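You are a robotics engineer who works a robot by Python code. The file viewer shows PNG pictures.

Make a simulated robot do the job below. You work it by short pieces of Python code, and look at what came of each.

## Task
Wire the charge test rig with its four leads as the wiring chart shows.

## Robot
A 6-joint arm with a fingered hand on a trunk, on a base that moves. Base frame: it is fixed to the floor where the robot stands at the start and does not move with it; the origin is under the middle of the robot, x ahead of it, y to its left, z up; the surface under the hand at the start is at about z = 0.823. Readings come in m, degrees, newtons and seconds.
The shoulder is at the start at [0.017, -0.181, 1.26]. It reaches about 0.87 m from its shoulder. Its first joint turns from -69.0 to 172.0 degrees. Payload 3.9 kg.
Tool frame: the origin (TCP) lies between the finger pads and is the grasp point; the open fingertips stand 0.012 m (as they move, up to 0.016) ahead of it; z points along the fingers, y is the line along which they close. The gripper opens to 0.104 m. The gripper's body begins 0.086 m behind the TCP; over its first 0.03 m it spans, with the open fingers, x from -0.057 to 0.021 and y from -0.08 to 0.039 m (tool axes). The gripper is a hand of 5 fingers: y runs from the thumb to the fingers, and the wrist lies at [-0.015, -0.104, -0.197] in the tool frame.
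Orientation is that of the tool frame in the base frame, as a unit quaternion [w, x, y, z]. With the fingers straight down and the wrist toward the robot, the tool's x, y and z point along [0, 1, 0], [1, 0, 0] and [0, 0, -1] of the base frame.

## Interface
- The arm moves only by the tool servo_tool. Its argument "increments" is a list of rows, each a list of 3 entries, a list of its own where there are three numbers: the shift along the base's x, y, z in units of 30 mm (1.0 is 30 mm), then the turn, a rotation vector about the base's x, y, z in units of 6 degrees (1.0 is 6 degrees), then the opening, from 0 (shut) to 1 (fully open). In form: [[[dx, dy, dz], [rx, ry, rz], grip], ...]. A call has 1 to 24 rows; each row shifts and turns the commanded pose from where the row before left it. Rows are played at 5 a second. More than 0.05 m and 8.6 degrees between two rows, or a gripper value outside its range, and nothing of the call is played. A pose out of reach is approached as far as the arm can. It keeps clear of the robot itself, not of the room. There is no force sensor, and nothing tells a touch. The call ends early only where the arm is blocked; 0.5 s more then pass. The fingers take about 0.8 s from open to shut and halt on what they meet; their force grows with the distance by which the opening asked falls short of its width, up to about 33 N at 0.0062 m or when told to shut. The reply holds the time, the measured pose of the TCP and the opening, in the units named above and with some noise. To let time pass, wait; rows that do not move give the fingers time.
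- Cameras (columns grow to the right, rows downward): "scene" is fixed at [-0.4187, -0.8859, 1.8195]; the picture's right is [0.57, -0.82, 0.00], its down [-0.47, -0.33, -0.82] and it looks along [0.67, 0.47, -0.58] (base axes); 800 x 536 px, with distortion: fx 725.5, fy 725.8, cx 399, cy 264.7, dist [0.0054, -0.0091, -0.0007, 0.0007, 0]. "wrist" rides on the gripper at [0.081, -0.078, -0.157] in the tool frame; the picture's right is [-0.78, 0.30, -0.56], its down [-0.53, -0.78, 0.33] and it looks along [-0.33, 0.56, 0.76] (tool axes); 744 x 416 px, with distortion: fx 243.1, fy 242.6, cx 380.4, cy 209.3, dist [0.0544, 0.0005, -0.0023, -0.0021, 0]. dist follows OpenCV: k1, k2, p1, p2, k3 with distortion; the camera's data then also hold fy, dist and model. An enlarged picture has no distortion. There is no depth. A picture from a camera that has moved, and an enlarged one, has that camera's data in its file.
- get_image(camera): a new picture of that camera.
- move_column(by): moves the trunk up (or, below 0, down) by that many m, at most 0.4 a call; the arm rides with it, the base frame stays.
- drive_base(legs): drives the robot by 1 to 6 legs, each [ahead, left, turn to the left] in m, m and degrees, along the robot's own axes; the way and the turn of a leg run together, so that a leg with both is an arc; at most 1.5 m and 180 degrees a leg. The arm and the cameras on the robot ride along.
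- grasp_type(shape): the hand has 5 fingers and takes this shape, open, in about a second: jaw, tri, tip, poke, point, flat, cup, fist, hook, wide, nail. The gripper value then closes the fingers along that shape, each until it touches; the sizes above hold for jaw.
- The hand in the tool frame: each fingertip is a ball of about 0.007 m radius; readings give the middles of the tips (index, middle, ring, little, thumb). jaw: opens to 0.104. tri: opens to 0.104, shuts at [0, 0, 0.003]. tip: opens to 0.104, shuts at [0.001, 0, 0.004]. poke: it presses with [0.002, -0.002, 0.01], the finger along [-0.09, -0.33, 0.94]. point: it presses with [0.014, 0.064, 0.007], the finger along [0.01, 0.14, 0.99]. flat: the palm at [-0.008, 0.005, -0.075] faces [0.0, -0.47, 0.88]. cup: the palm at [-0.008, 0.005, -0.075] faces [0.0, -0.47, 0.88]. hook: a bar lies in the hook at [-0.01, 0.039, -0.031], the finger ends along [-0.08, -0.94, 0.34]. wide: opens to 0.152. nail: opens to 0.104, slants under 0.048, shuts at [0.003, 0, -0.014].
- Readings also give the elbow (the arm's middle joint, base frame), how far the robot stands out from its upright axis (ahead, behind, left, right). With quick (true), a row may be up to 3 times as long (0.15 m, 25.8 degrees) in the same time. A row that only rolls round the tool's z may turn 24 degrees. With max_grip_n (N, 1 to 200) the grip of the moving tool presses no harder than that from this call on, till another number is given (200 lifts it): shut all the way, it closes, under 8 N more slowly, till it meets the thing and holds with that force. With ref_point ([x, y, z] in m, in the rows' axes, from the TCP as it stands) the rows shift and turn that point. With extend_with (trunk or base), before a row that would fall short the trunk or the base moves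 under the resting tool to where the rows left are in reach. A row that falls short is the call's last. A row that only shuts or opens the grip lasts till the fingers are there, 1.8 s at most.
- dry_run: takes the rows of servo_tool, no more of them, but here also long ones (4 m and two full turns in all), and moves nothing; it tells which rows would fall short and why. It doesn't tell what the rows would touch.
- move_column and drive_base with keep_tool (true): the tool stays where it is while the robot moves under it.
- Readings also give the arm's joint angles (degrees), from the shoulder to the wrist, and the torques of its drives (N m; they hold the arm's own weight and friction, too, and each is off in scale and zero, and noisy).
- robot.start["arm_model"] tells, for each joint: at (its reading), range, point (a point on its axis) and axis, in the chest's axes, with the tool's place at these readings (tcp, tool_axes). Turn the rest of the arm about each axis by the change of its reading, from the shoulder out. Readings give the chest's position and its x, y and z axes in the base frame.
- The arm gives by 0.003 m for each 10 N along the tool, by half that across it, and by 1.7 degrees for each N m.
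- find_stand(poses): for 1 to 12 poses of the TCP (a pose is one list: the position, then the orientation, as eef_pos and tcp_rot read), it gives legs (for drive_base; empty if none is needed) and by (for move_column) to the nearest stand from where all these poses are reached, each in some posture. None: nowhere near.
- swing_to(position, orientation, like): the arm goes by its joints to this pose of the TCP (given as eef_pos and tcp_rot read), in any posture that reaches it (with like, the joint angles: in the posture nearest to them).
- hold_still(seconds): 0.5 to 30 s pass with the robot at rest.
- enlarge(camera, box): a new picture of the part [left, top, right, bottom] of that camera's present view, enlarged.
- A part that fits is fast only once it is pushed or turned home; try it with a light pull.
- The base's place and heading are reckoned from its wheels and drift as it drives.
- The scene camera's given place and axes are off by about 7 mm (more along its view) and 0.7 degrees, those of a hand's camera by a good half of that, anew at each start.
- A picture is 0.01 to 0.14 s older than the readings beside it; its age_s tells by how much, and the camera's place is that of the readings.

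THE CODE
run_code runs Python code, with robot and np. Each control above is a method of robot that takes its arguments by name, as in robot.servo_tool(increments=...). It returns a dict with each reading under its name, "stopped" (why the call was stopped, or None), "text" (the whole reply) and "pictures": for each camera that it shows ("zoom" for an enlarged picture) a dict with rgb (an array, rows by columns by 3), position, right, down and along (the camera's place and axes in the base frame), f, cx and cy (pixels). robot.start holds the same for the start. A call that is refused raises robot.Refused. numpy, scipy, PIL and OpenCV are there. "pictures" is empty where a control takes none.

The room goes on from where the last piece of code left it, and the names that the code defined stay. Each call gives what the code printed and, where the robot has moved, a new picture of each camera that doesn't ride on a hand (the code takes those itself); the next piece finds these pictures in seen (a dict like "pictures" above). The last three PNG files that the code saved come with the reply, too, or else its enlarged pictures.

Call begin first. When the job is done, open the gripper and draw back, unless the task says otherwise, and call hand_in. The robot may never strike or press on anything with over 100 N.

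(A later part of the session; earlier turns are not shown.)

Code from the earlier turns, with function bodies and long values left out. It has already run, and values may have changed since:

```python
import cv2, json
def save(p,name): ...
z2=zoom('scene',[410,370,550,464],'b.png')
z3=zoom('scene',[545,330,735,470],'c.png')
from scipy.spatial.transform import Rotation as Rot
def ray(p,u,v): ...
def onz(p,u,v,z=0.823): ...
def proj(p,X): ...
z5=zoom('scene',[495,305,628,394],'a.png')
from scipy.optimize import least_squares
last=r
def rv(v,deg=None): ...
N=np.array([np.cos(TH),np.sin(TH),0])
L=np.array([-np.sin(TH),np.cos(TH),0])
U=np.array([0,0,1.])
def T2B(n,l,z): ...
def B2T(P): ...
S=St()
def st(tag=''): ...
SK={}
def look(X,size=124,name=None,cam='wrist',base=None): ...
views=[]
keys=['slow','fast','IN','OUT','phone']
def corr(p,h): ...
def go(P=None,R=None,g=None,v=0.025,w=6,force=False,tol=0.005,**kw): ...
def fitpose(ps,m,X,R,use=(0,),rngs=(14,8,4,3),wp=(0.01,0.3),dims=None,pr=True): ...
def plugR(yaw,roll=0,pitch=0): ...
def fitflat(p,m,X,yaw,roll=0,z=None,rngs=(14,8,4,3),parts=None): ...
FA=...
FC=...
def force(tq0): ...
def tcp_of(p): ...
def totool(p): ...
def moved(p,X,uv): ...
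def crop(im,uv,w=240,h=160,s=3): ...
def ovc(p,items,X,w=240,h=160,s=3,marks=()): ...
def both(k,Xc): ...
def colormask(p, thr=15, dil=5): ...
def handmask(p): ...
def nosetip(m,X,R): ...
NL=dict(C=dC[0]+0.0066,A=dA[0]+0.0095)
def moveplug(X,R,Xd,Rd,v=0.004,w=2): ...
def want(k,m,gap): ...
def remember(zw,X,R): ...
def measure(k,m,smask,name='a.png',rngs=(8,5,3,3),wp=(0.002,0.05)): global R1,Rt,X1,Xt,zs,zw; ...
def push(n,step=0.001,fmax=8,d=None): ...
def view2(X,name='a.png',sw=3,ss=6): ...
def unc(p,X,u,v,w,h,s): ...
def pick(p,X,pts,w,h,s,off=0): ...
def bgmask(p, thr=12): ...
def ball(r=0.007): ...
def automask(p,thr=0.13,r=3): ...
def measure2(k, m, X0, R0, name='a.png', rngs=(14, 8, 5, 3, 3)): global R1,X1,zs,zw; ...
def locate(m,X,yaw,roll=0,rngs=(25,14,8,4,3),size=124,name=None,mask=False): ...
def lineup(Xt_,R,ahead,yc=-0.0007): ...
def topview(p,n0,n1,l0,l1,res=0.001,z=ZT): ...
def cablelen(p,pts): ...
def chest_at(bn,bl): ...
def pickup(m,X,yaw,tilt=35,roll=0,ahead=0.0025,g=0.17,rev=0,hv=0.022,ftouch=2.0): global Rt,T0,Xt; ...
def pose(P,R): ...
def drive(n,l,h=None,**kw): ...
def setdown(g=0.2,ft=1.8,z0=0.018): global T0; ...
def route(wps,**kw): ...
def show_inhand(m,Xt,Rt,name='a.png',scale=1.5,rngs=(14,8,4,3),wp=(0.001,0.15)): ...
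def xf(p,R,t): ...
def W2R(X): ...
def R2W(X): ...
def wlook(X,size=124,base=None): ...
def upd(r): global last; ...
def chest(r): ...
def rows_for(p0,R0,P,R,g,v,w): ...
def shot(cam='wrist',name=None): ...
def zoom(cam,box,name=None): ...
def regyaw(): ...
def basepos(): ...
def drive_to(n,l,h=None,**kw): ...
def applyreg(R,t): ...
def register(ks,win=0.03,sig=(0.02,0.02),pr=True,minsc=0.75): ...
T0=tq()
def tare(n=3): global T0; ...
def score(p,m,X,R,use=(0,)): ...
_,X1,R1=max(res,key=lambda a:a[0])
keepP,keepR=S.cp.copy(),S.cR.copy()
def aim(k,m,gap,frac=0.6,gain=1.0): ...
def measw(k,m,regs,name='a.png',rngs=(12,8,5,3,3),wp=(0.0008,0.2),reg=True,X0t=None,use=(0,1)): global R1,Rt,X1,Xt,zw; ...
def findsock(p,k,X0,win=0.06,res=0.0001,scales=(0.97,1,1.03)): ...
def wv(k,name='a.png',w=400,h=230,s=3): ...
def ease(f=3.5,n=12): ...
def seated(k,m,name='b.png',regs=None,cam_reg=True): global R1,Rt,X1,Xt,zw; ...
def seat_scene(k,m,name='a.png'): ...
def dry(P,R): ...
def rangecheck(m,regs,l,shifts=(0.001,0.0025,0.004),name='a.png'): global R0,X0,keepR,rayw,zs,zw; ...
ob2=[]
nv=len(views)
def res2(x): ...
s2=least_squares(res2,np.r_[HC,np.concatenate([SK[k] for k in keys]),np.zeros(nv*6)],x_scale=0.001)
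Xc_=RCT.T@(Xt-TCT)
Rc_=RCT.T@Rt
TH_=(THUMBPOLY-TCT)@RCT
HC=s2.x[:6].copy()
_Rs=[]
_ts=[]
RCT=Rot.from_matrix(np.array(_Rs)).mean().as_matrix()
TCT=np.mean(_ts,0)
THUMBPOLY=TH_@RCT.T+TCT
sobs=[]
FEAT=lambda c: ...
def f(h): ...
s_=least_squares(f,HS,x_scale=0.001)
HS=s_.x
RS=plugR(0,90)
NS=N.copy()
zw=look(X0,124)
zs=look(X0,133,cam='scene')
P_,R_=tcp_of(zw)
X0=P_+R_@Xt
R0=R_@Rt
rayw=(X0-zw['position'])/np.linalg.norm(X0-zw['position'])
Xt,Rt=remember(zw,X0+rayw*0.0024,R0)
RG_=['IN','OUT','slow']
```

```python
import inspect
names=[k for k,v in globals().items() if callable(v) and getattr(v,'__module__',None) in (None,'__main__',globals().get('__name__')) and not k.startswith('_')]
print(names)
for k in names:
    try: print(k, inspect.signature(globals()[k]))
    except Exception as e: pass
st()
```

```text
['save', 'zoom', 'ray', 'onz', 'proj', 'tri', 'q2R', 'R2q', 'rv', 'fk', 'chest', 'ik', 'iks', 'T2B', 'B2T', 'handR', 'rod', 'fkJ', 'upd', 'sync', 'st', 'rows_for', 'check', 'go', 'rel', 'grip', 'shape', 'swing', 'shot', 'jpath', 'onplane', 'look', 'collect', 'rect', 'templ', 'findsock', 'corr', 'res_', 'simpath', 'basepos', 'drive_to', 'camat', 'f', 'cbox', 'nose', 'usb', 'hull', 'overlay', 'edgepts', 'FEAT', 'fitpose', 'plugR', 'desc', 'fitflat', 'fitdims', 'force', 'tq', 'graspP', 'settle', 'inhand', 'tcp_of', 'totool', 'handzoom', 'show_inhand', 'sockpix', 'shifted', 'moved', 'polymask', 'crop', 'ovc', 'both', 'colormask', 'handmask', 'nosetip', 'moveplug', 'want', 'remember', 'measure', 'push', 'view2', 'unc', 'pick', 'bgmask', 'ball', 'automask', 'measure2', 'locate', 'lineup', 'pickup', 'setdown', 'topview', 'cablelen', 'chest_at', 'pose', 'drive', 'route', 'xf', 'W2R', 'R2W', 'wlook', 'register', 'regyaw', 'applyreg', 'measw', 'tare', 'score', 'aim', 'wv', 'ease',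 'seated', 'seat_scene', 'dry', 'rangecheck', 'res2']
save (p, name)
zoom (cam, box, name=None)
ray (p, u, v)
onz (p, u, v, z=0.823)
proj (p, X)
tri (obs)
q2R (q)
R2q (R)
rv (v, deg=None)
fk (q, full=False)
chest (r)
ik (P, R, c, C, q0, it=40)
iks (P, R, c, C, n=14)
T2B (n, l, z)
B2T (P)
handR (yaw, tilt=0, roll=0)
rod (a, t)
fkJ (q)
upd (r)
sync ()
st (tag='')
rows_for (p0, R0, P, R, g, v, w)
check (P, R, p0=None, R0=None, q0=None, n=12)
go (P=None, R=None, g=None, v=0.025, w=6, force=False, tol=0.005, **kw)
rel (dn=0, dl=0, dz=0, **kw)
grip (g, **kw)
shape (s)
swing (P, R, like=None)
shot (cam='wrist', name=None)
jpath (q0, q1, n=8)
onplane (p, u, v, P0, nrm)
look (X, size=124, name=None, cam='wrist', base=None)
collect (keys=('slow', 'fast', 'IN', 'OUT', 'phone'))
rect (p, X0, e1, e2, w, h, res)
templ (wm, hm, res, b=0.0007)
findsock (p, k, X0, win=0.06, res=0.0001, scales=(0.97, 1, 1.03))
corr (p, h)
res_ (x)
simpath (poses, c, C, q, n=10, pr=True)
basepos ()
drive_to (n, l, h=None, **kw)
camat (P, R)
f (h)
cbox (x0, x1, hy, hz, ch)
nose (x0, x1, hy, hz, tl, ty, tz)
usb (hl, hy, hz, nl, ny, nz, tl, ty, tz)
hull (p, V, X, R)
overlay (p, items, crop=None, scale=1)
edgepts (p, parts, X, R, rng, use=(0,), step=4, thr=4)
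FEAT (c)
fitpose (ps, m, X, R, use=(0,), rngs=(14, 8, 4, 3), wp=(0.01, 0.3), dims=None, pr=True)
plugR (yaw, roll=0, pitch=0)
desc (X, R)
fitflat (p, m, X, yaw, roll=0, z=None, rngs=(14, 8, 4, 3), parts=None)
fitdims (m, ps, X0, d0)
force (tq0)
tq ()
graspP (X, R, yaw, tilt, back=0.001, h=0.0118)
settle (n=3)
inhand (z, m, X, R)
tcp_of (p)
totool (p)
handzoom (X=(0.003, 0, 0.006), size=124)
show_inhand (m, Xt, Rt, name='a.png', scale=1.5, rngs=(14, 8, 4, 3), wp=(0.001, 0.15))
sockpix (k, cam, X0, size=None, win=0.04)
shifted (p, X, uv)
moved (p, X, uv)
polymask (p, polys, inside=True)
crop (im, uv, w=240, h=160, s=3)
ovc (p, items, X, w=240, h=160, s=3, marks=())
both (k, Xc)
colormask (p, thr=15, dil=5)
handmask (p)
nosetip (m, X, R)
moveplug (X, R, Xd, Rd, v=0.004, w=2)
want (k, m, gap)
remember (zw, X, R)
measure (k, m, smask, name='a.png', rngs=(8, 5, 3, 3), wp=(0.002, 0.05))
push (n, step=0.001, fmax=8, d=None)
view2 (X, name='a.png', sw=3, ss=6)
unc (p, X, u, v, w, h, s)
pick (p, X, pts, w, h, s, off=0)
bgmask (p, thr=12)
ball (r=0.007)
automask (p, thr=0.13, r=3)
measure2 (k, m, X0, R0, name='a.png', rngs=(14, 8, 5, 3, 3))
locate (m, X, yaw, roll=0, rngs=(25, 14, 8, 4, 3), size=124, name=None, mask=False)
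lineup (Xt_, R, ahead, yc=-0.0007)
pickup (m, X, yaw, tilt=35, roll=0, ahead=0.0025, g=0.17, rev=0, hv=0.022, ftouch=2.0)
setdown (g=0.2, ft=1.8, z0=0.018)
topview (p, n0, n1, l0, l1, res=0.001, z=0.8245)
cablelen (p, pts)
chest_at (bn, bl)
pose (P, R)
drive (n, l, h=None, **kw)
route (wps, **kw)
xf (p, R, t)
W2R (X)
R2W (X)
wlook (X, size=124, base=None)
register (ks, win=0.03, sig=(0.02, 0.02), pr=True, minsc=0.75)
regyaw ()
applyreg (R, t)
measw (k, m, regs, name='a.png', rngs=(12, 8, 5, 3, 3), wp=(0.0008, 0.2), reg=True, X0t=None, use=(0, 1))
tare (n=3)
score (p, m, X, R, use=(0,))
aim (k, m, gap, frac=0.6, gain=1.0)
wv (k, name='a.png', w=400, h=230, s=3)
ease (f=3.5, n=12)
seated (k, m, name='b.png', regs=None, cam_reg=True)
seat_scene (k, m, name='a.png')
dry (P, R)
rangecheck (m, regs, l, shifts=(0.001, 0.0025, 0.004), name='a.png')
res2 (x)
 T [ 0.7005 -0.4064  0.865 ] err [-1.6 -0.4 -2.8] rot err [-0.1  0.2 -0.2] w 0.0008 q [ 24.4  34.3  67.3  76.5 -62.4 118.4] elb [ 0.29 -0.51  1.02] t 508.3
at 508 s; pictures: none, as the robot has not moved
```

```python
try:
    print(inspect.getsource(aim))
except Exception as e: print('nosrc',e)
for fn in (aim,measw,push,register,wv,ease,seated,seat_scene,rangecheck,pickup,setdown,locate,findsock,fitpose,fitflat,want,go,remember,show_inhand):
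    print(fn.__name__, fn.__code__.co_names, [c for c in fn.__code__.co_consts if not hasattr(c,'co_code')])
measw('IN','C',RG_)
```

```text
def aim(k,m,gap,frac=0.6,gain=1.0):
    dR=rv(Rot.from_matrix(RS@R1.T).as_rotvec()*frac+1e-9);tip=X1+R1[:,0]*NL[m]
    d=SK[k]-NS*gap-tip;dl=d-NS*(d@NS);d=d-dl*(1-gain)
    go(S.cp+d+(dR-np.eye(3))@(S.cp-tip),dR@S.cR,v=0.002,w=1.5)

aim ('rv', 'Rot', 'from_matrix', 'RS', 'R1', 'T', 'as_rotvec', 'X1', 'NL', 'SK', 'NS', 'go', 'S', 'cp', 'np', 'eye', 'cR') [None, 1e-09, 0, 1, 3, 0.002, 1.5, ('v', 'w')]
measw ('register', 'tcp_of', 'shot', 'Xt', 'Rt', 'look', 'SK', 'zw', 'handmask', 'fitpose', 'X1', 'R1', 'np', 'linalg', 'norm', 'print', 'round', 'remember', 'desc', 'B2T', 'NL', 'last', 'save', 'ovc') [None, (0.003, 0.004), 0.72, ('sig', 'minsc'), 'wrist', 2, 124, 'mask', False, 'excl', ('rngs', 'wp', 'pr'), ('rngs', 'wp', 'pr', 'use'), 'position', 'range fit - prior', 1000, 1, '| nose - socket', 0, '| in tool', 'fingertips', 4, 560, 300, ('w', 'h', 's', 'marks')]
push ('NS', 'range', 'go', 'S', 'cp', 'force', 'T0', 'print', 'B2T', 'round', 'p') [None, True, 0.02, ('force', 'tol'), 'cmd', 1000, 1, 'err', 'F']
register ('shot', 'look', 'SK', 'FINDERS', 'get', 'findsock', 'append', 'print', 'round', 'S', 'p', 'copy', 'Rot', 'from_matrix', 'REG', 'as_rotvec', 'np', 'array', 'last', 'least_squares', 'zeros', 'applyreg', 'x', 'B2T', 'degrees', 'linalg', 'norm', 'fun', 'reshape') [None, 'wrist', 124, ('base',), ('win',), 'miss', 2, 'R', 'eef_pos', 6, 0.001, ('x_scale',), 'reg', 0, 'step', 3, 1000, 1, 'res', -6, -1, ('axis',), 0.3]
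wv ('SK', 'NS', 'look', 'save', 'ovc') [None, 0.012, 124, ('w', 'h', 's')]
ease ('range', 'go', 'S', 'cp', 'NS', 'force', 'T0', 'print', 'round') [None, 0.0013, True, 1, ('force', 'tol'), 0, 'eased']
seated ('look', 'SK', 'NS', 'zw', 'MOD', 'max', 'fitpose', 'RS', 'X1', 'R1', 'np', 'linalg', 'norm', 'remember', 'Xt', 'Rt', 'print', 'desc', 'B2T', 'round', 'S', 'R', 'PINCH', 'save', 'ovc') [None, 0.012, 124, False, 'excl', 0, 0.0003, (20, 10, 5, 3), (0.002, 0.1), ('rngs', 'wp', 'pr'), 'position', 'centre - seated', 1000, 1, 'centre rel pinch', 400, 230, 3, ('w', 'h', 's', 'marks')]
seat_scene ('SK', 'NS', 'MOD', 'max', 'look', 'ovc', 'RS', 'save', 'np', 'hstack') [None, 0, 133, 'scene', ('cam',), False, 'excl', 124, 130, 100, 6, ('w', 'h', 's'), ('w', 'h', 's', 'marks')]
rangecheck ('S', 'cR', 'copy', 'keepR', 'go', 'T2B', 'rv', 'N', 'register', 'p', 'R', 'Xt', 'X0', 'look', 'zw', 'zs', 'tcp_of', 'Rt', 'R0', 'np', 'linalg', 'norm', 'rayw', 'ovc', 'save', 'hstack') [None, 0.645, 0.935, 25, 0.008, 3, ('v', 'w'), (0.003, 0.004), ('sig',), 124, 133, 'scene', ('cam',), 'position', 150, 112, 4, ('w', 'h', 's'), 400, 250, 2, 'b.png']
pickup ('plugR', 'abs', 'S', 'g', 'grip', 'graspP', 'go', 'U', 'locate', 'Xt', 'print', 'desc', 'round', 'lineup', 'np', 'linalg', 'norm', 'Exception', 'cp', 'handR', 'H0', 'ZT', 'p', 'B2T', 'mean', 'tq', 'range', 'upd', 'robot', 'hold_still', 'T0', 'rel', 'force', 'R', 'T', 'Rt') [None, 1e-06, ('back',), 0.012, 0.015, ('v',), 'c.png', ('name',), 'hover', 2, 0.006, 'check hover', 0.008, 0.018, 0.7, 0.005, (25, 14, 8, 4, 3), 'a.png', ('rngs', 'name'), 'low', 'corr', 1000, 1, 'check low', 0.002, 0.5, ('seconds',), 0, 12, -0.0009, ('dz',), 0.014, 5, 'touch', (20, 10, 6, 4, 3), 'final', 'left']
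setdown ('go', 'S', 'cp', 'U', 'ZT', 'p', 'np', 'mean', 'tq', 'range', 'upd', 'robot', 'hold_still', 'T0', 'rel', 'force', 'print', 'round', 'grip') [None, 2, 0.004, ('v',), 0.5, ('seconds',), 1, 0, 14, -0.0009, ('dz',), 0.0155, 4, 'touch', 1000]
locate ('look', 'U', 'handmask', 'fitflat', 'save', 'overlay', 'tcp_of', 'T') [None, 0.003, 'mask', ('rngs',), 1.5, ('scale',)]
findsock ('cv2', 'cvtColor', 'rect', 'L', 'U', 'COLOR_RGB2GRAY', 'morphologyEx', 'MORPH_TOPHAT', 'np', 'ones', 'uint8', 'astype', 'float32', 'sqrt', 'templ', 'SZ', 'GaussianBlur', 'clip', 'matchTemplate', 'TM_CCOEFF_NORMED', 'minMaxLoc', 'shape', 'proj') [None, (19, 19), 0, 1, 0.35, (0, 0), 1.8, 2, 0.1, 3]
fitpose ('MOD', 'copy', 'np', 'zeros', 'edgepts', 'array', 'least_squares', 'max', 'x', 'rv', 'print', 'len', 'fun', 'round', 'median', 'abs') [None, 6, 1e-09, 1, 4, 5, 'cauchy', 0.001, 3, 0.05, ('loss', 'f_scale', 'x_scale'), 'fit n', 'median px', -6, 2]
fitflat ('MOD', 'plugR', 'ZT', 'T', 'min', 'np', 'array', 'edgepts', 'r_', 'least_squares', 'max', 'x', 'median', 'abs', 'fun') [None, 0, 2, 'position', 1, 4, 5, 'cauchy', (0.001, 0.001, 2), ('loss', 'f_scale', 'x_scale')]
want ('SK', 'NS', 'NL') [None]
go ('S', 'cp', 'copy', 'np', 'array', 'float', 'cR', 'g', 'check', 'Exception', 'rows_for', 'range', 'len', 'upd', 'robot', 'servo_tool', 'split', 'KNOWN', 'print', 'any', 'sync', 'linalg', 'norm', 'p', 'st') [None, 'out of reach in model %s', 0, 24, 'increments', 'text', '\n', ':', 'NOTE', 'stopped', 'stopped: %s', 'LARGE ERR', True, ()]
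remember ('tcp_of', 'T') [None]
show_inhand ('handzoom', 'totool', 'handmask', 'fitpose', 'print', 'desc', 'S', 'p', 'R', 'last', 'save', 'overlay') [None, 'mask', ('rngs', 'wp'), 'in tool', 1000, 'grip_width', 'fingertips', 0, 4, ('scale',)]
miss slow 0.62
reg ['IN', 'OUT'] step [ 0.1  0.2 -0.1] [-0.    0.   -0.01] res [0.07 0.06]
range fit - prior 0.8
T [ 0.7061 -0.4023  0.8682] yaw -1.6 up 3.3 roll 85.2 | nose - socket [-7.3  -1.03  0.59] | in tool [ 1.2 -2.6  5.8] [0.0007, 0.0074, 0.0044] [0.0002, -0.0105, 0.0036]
at 508 s; pictures: a.png
```

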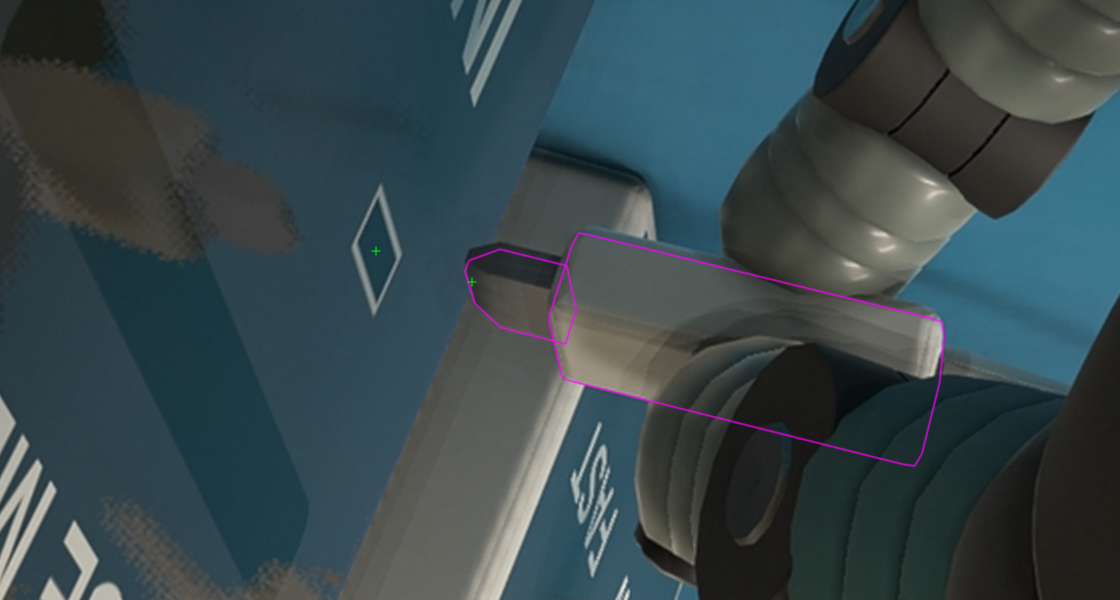

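```python
aim('IN','C',0.0038,frac=0.35)
measw('IN','C',['IN','OUT'])
```

```text
reg ['IN', 'OUT'] step [-0.2  0.6 -0. ] [-0.01  0.   -0.02] res [0.06 0.05]
range fit - prior 0.4
T [ 0.7089 -0.4023  0.8685] yaw -2.4 up 2.3 roll 89.3 | nose - socket [-4.48 -1.29  0.63] | in tool [ 1.3 -2.3  5.8] [0.0007, 0.0074, 0.0044] [0.0002, -0.0105, 0.0036]
at 509 s; pictures: scene, a.png
```

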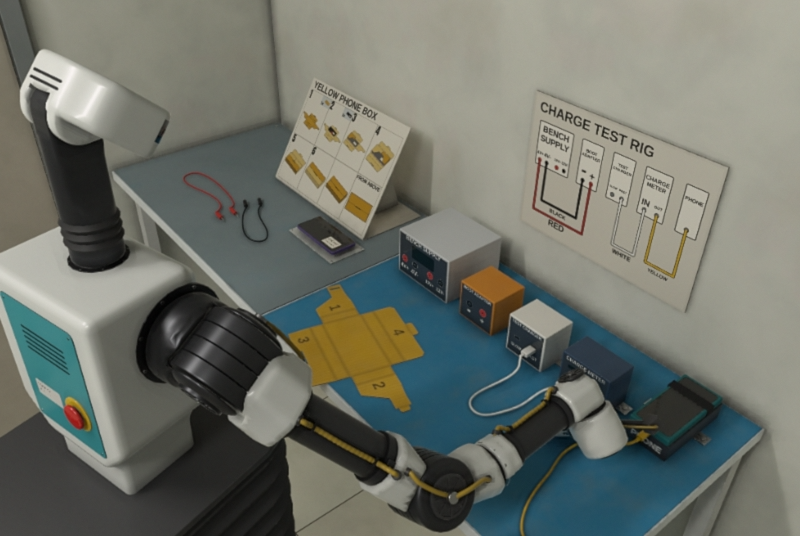

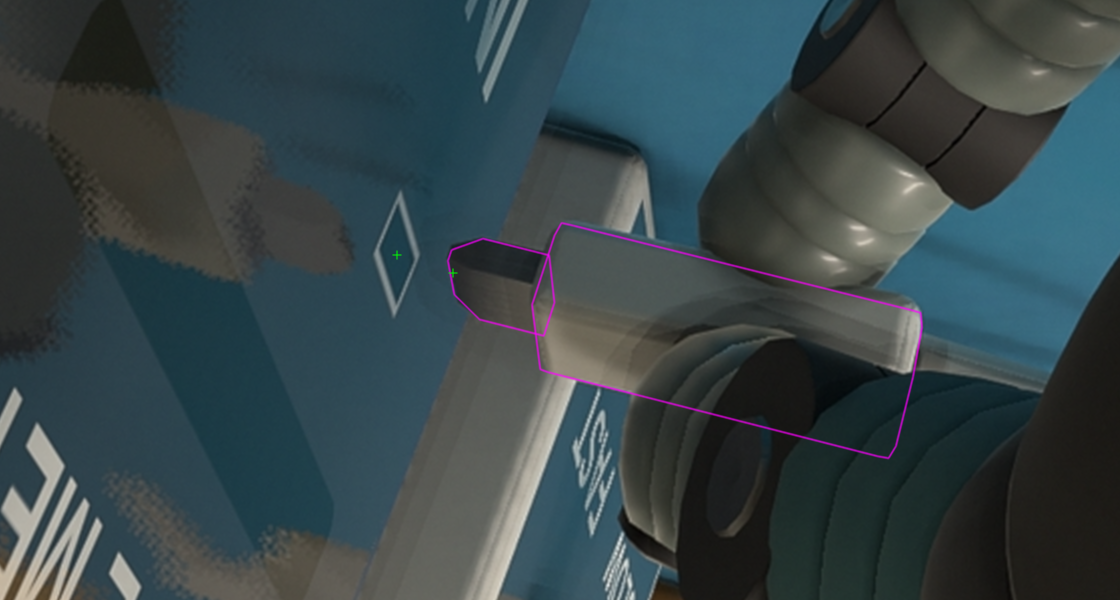

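```python
aim('IN','C',0.003,frac=0.5)
upd(robot.hold_still(seconds=0.5))
measw('IN','C',['IN','OUT'])
measw('IN','C',['IN','OUT'])
```

```text
reg ['IN', 'OUT'] step [-0.6 -0.2 -0.1] [ 0.01  0.   -0.01] res [0.07 0.07]
range fit - prior 0.8
T [ 0.7107 -0.3996  0.8676] yaw -0.7 up 0.3 roll 93.6 | nose - socket [-2.65  1.95 -0.94] | in tool [ 1.7 -2.4  6. ] [0.0009, 0.0086, 0.0051] [0.0005, -0.0094, 0.003]
reg ['IN', 'OUT'] step [-0. -0.  0.] [-0.   -0.   -0.01] res [0.06 0.05]
range fit - prior 0.7
T [ 0.7107 -0.3997  0.8677] yaw -1.0 up 0.3 roll 93.6 | nose - socket [-2.64  1.83 -0.91] | in tool [ 1.7 -2.4  6. ] [0.0009, 0.0086, 0.0051] [0.0005, -0.0094, 0.003]
at 511 s; pictures: scene, a.png
```

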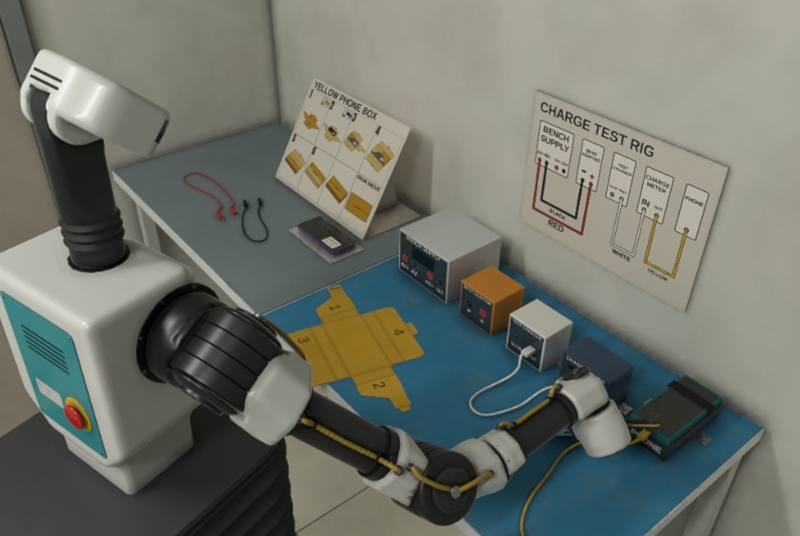

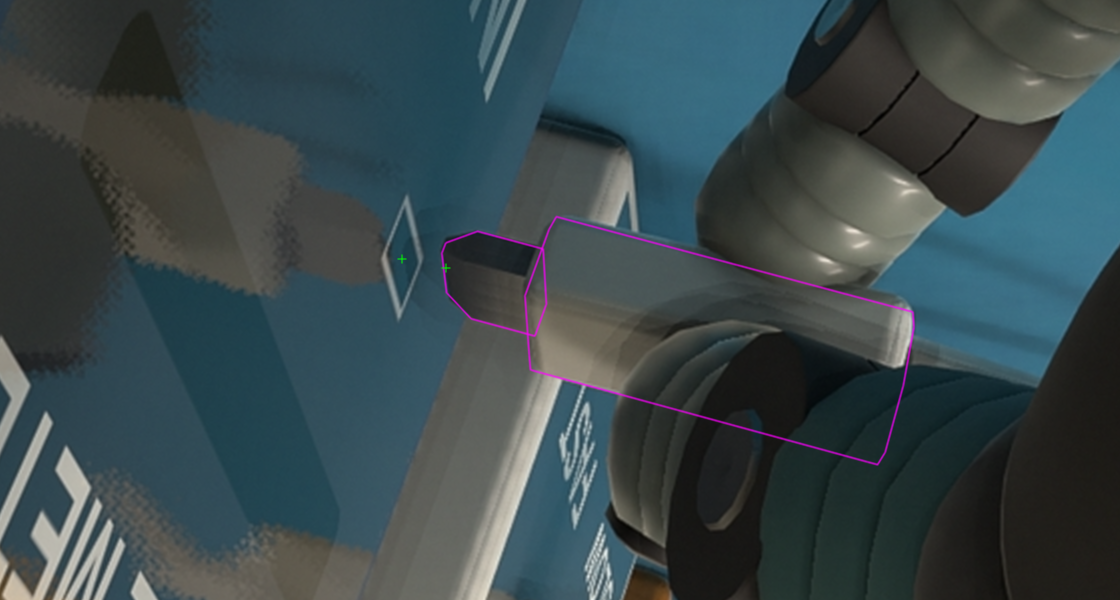

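```python
st()
aim('IN','C',0.0026,frac=0.3,gain=0.7)
upd(robot.hold_still(seconds=0.7));st()
measw('IN','C',['IN','OUT'])
```

```text
T [ 0.7051 -0.4034  0.8658] err [-1.3  0.4 -1.5] rot err [ 0.1 -0.   0.1] w 0.0006 q [ 28.7  33.8  60.8  78.7 -66.4 115. ] elb [ 0.31 -0.5   1.03] t 510.6
 T [ 0.7048 -0.4057  0.8662] err [-1.6 -0.5 -1.8] rot err [ 0.1  0.2 -0.5] w 0.0013 q [ 28.6  33.9  61.6  77.4 -66.8 116. ] elb [ 0.3  -0.5   1.03] t 512.7
reg ['IN', 'OUT'] step [-0.4 -1.2 -0.3] [ 0.01  0.   -0.  ] res [0.06 0.07]
range fit - prior -0.1
T [ 0.7111 -0.401   0.8685] yaw -0.7 up 1.9 roll 90.7 | nose - socket [-2.3   0.6   0.41] | in tool [ 1.9 -2.6  6.2] [0.0026, 0.0066, 0.0044] [0.0005, -0.0094, 0.003]
at 513 s; pictures: scene, a.png
```

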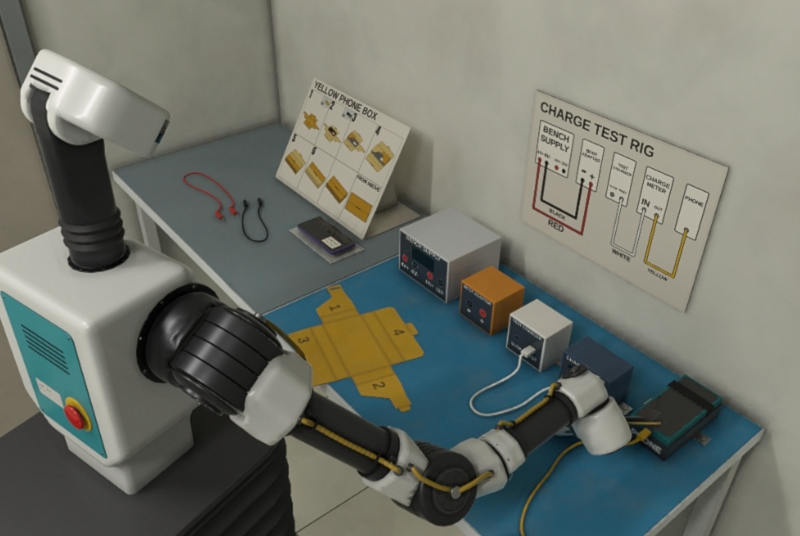

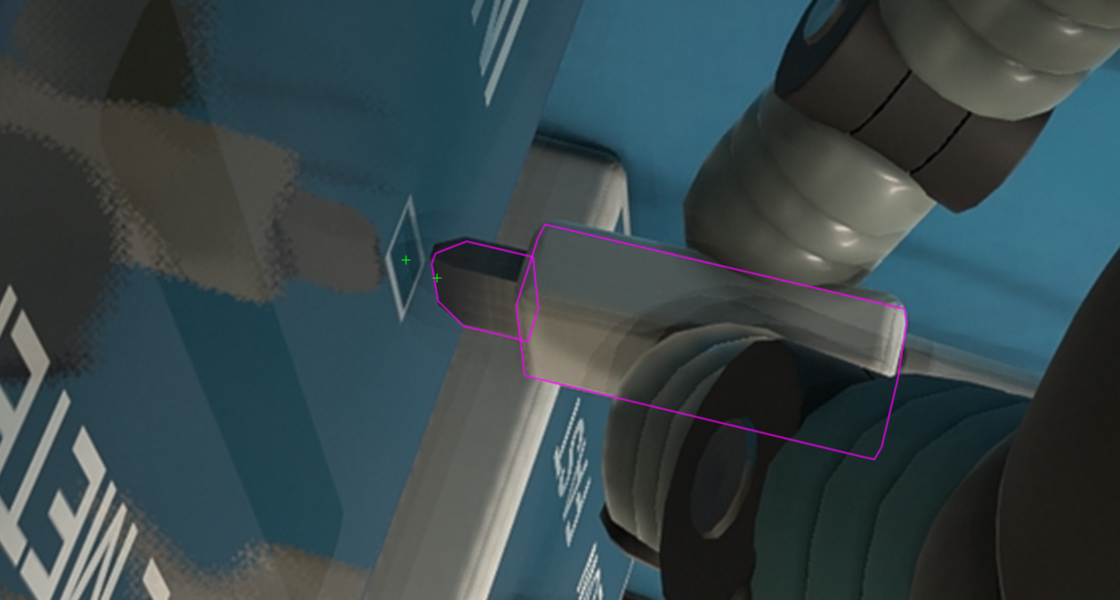

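```python
go(S.cp-U*0.0004-L*0.0002+NS*0.0008)
tare()
push(3,fmax=4)
measw('IN','C',['IN','OUT'],reg=False,use=(0,))
```

```text
0 cmd [ 707.8 -406.6  867.3] err [-2.   1.  -1.6] F [-1.  -0.4  0.4]
1 cmd [ 708.8 -406.6  867.3] err [-1.4 -0.3 -1.5] F [-2.8 -0.7  0.8]
2 cmd [ 709.8 -406.6  867.3] err [-1.8  0.6 -1.4] F [-2.2 -0.4 -0.7]
range fit - prior 0.7
T [ 0.7125 -0.4013  0.8686] yaw 5.3 up 5.0 roll 89.4 | nose - socket [-0.98  2.23  1.63] | in tool [ 0.9 -2.6  5.7] [0.0026, 0.0066, 0.0044] [-0.0006, -0.0102, 0.0026]
at 516 s; pictures: scene, a.png
```

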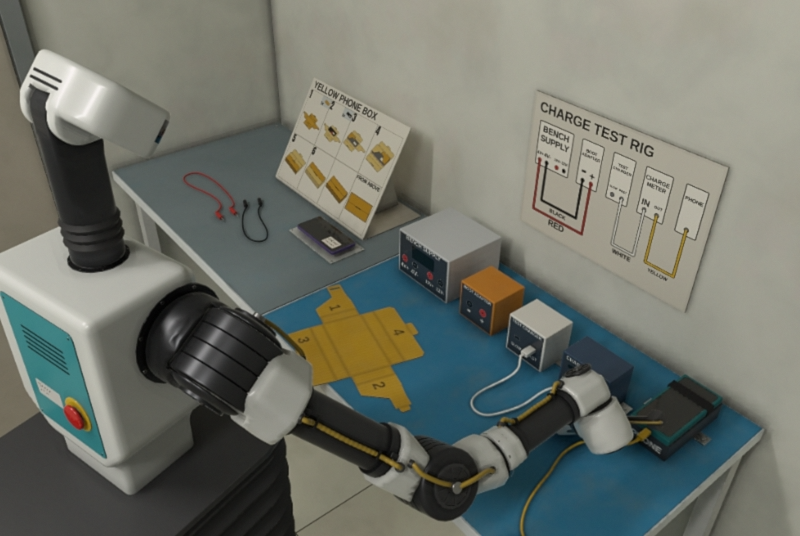

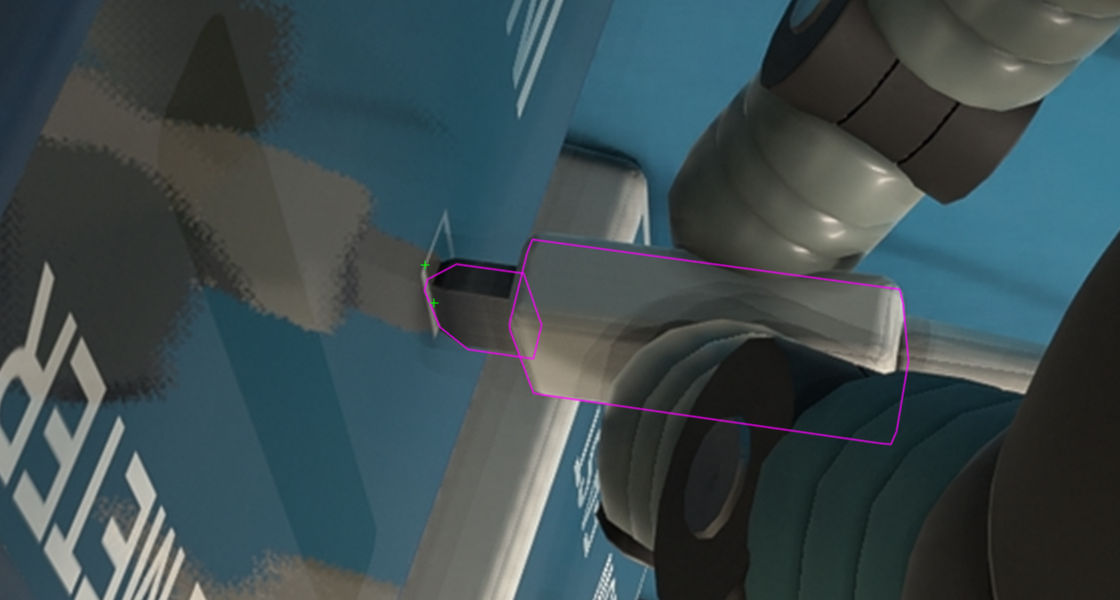

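```python
z_a=wv('IN','b.png',w=240,h=160,s=5)
go(S.cp-NS*0.004,v=0.002)
upd(robot.hold_still(seconds=0.6));st()
measw('IN','C',['IN','OUT'])
```

```text
T [ 0.7038 -0.4063  0.8656] err [-2.   0.3 -1.7] rot err [ 0.   0.  -0.3] w 0.002 q [ 28.8  33.8  61.4  77.3 -66.8 116. ] elb [ 0.3  -0.5   1.03] t 517.4
miss OUT 0.65
reg ['IN'] step [1.3 1.9 1. ] [-0.02 -0.01  0.  ] res [0.06]
range fit - prior -0.4
T [ 0.7115 -0.4006  0.8681] yaw 2.2 up -9.5 roll 92.5 | nose - socket [-2.08  1.92 -3.79] | in tool [ 1.8 -2.3  6. ] [0.0002, 0.0068, 0.0039] [0.0017, -0.0099, 0.0027]
at 517 s; pictures: scene, b.png, a.png
```

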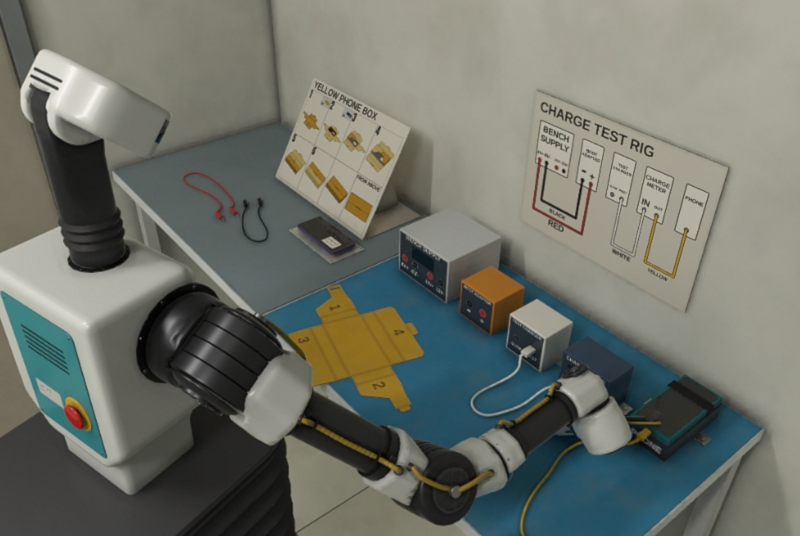

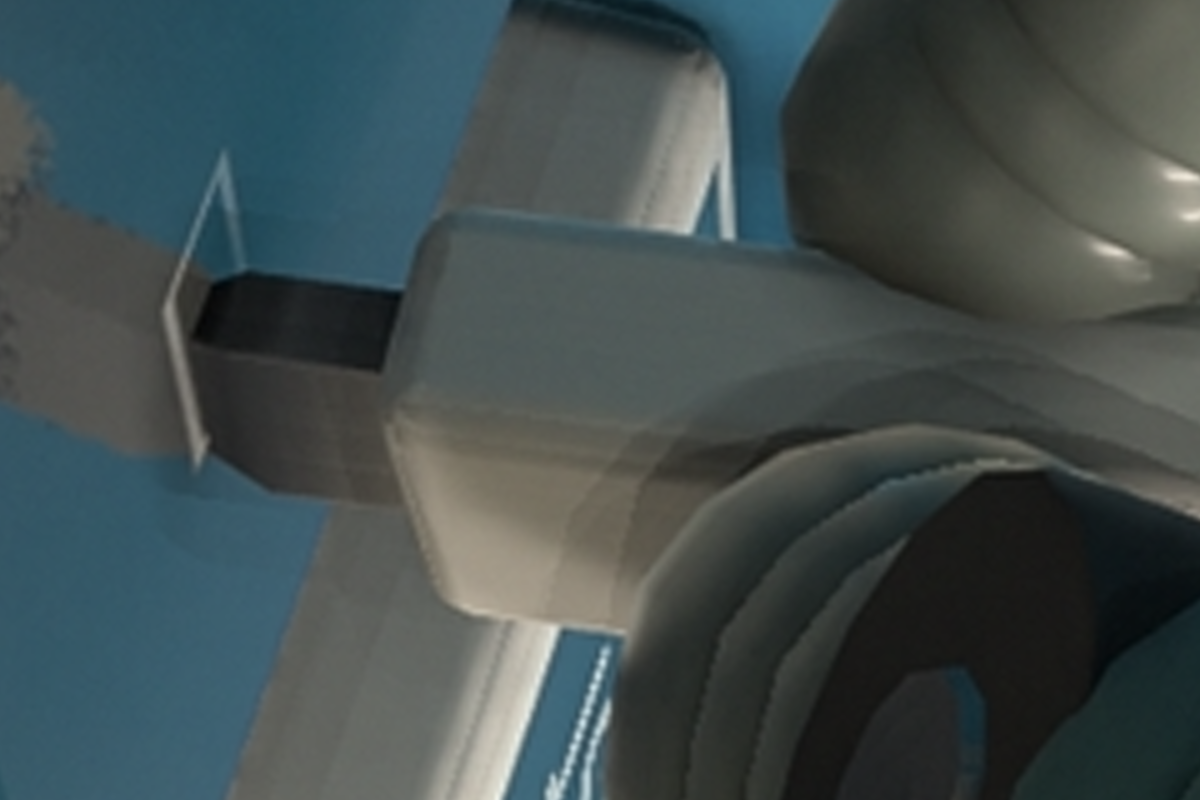

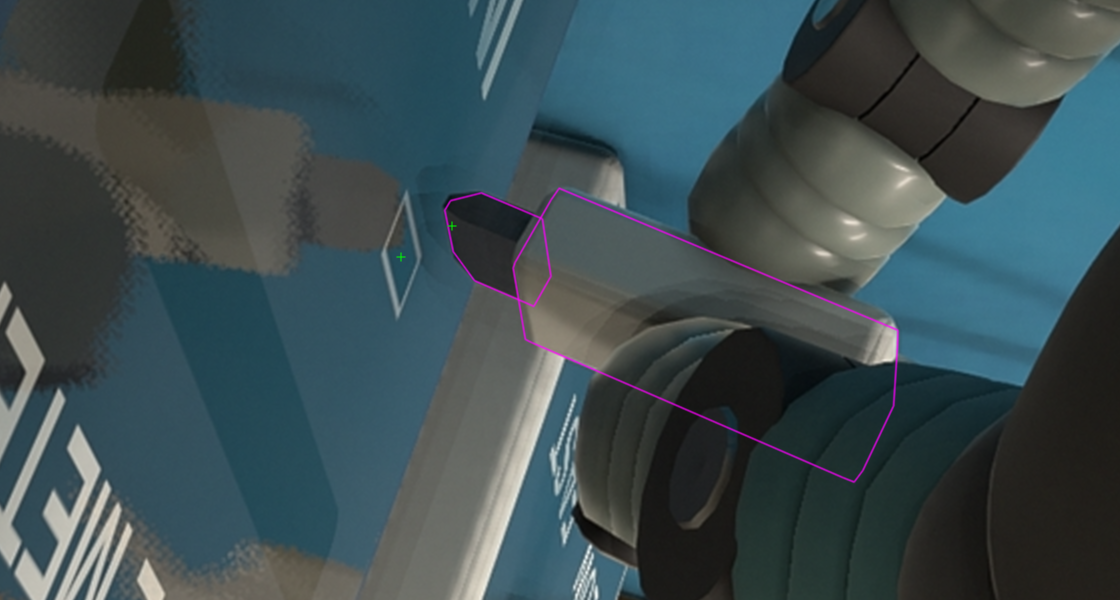

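```python
ims=[]
for i in range(4):
    upd(robot.hold_still(seconds=0.8))
    measw('IN','C',['IN','OUT'],name=None,reg=False)
    ims.append(ovc(zw,[(m_,X1,R1) for m_ in 'C'],X1,w=400,h=260,s=1.5) if False else cv2.resize(zw['rgb'],None,fx=0.8,fy=0.8))
save(np.vstack([np.hstack(ims[:2]),np.hstack(ims[2:])]),'a.png');print(last['text'])
```

```text
range fit - prior -0.5
T [ 0.7117 -0.4004  0.8683] yaw 2.2 up -5.5 roll 92.5 | nose - socket [-1.78  2.12 -2.21] | in tool [ 1.9 -2.6  6.1] [0.0025, 0.0071, 0.0038] [0.0017, -0.0099, 0.0027]
range fit - prior -0.3
T [ 0.7117 -0.4004  0.8683] yaw 2.0 up -2.1 roll 90.4 | nose - socket [-1.71  2.1  -1.1 ] | in tool [ 1.8 -2.7  6.2] [0.0025, 0.0071, 0.0038] [0.001, -0.0105, 0.0037]
range fit - prior -0.2
T [ 0.7116 -0.4004  0.8684] yaw 2.0 up -2.1 roll 90.3 | nose - socket [-1.81  2.07 -1.02] | in tool [ 1.8 -2.7  6.2] [0.0025, 0.0071, 0.0038] [0.001, -0.0105, 0.0037]
range fit - prior -0.2
T [ 0.7116 -0.4004  0.8683] yaw 2.2 up -2.0 roll 89.9 | nose - socket [-1.82  2.13 -1.  ] | in tool [ 1.8 -2.6  6.2] [0.0025, 0.0071, 0.0038] [0.001, -0.0105, 0.0037]
time_s: 520.6
eef_pos: [0.5856, -0.5709, 0.8657]
tcp_rot: [0.655, -0.639, 0.299, -0.272]
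grip_width: 0.0008
shape: tip
fingertips: [[0.0025, 0.0071, 0.0038], [-0.0086, -0.0022, -0.0582], [-0.0245, -0.0043, -0.0648], [-0.0378, -0.0049, -0.0708], [0.001, -0.0105, 0.0037]]
joint angles: [28.8, 33.8, 0.0, 61.4, 77.3, -66.8, 116.0]
joint torques: [14.21, 10.03, 0.58, 6.11, 0.27, 0.33, -0.01]
elbow: [0.1482, -0.5665, 1.0313]
trunk travel left (down, up): [-0.364, 0.094]
robot x, y, heading: [-0.0278, -0.2085, 1.7]
stands out: [0.624, 0.322, 0.286, 0.563]
chest position: [-0.0545, -0.2106, 1.26]
chest axes: [[0.9992, 0.0306, -0.0256], [-0.0305, 0.9995, 0.0036], [0.0257, -0.0028, 0.9997]]
at 521 s; pictures: scene, a.png
```

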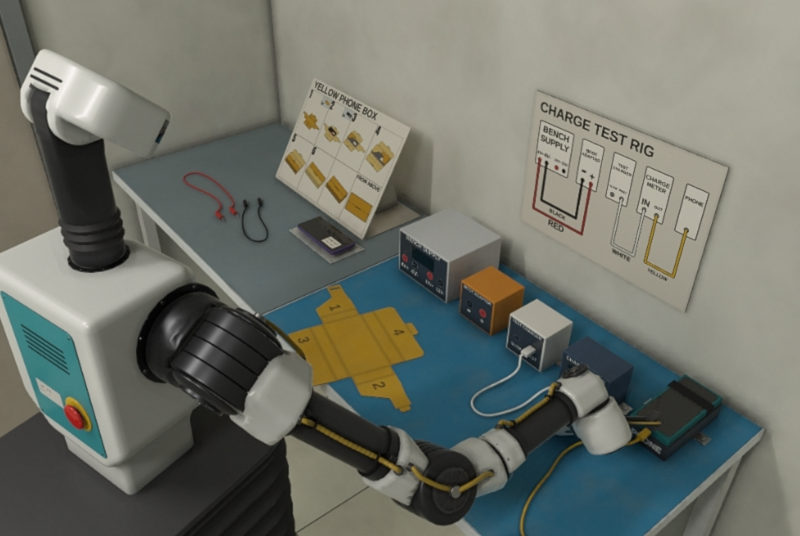

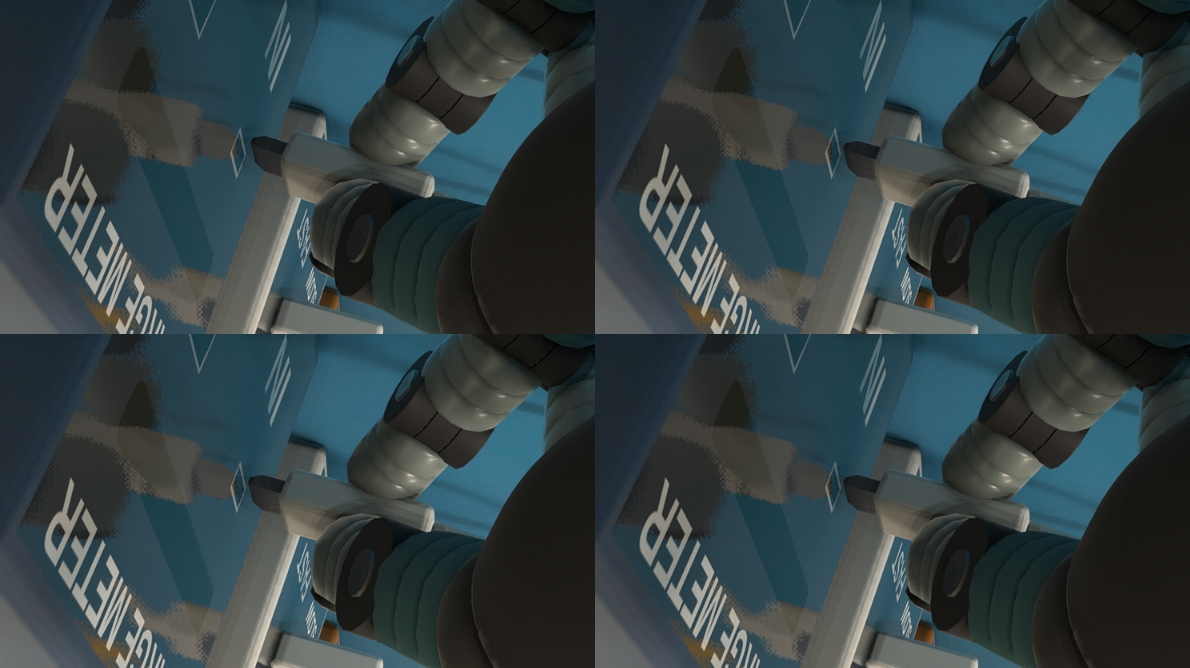

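```python
def meas2(k,m,regs,wait=1.5,**kw):
    upd(robot.hold_still(seconds=wait));measw(k,m,regs,**kw)
measw('IN','C',['IN','OUT'],name=None)
meas2('IN','C',['IN','OUT'],wait=0.5)
```

```text
reg ['IN', 'OUT'] step [ 0.2  0.4 -0.3] [0.02 0.   0.01] res [0.1  0.07]
range fit - prior -0.4
T [ 0.7118 -0.4     0.8681] yaw 2.2 up -2.5 roll 91.4 | nose - socket [-1.62  2.57 -1.42] | in tool [ 1.8 -2.7  6.2] [0.0025, 0.0071, 0.0038] [0.001, -0.0105, 0.0037]
reg ['IN', 'OUT'] step [-0.1  0.1 -0.1] [0.   0.   0.01] res [0.11 0.08]
range fit - prior -0.3
T [ 0.7118 -0.3998  0.868 ] yaw 2.2 up -2.1 roll 90.3 | nose - socket [-1.61  2.76 -1.37] | in tool [ 1.8 -2.6  6.2] [0.0025, 0.0071, 0.0038] [0.001, -0.0105, 0.0037]
at 521 s; pictures: scene, a.png
```

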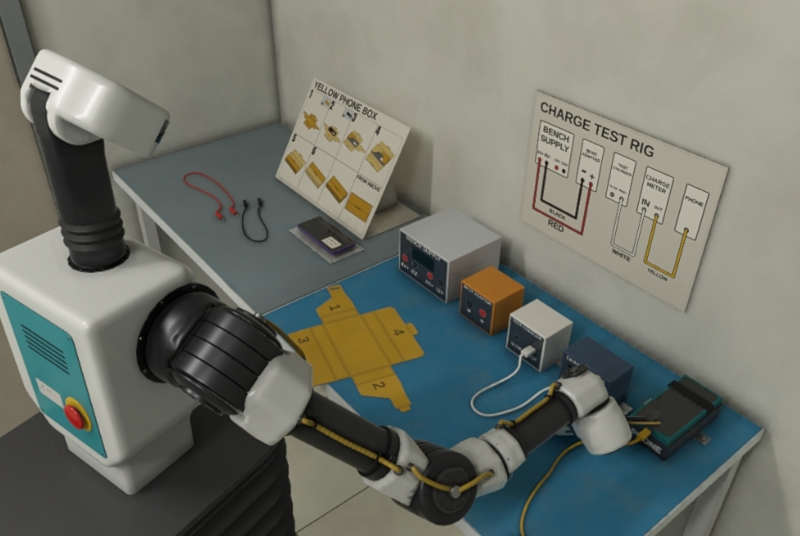

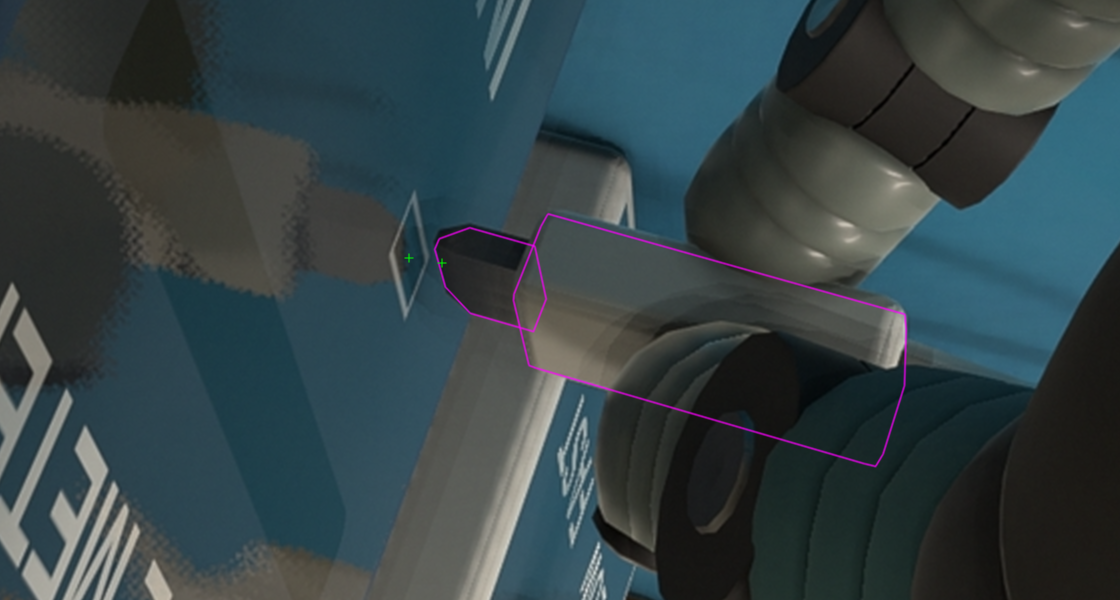

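```python
def mirror(k,X,R):
    Mm=np.eye(3)-2*np.outer(NS,NS);return SK[k]+Mm@(X-SK[k]),Mm@R
def mirrorcheck(k,m,shifts=(-0.005,-0.0025,0,0.0025),name='a.png',w=300,h=150,s=3):
    rw=(X1-zw['position']);rw/=np.linalg.norm(rw);ims=[]
    q=dict(zw);g=zw['rgb'].astype(np.float32);q['rgb']=np.clip((g/255)**0.8*255*1.4,0,255).astype(np.uint8)
    for s_ in shifts:
        X=X1+rw*s_;Xm,Rm=mirror(k,X,R1)
        im=ovc(q,[(m,Xm,Rm),(m,X,R1)],SK[k]+NS*0.004,w=w,h=h,s=s).copy()
        cv2.putText(im,'%.1f: %s'%(s_*1000,(B2T(X+R1[:,0]*NL[m]-SK[k])*1000).round(1)),(5,20),0,0.6,(255,255,0),1);ims.append(im)
    save(np.vstack([np.hstack(ims[:2]),np.hstack(ims[2:])]),name);print('ray',B2T(rw).round(2))
mirrorcheck('IN','C',w=260,h=150)
```

```text
ray [ 0.11  0.92 -0.37]
at 521 s; pictures: a.png
```

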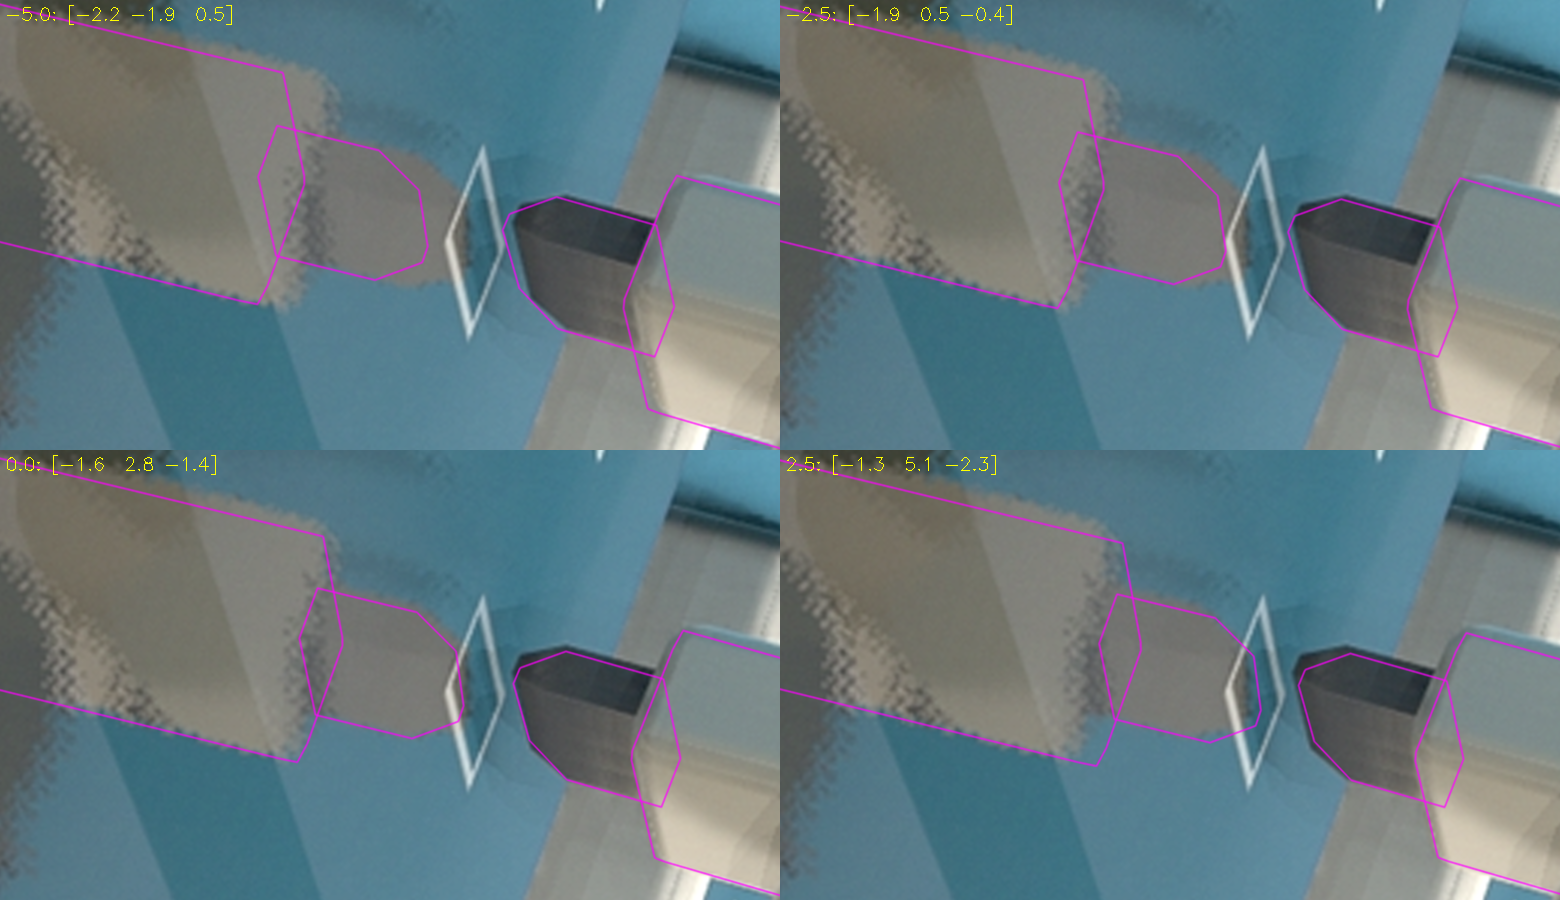

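```python
aim('IN','C',0.0018,frac=0.5,gain=0.85)
meas2('IN','C',['IN','OUT'],name=None);st()
mirrorcheck('IN','C',shifts=(-0.002,-0.001,0,0.001),w=260,h=150)
```

```text
reg ['IN', 'OUT'] step [ 0.3 -1.8 -1. ] [-0.    0.01 -0.02] res [0.04 0.07]
range fit - prior 0.2
T [ 0.7099 -0.4024  0.87  ] yaw 1.0 up -0.7 roll 88.6 | nose - socket [-3.41 -0.25  1.1 ] | in tool [ 1.1 -2.9  6. ] [0.0009, 0.0073, 0.0035] [0.0006, -0.0104, 0.0021]
 T [ 0.7056 -0.4058  0.8674] err [-1.6  1.9 -0.4] rot err [-0.   0.2 -0.4] w 0.0016 q [ 27.1  34.2  63.7  77.4 -65.  117. ] elb [ 0.3  -0.51  1.03] t 523.5
ray [ 0.13  0.92 -0.37]
at 523 s; pictures: scene, a.png
```

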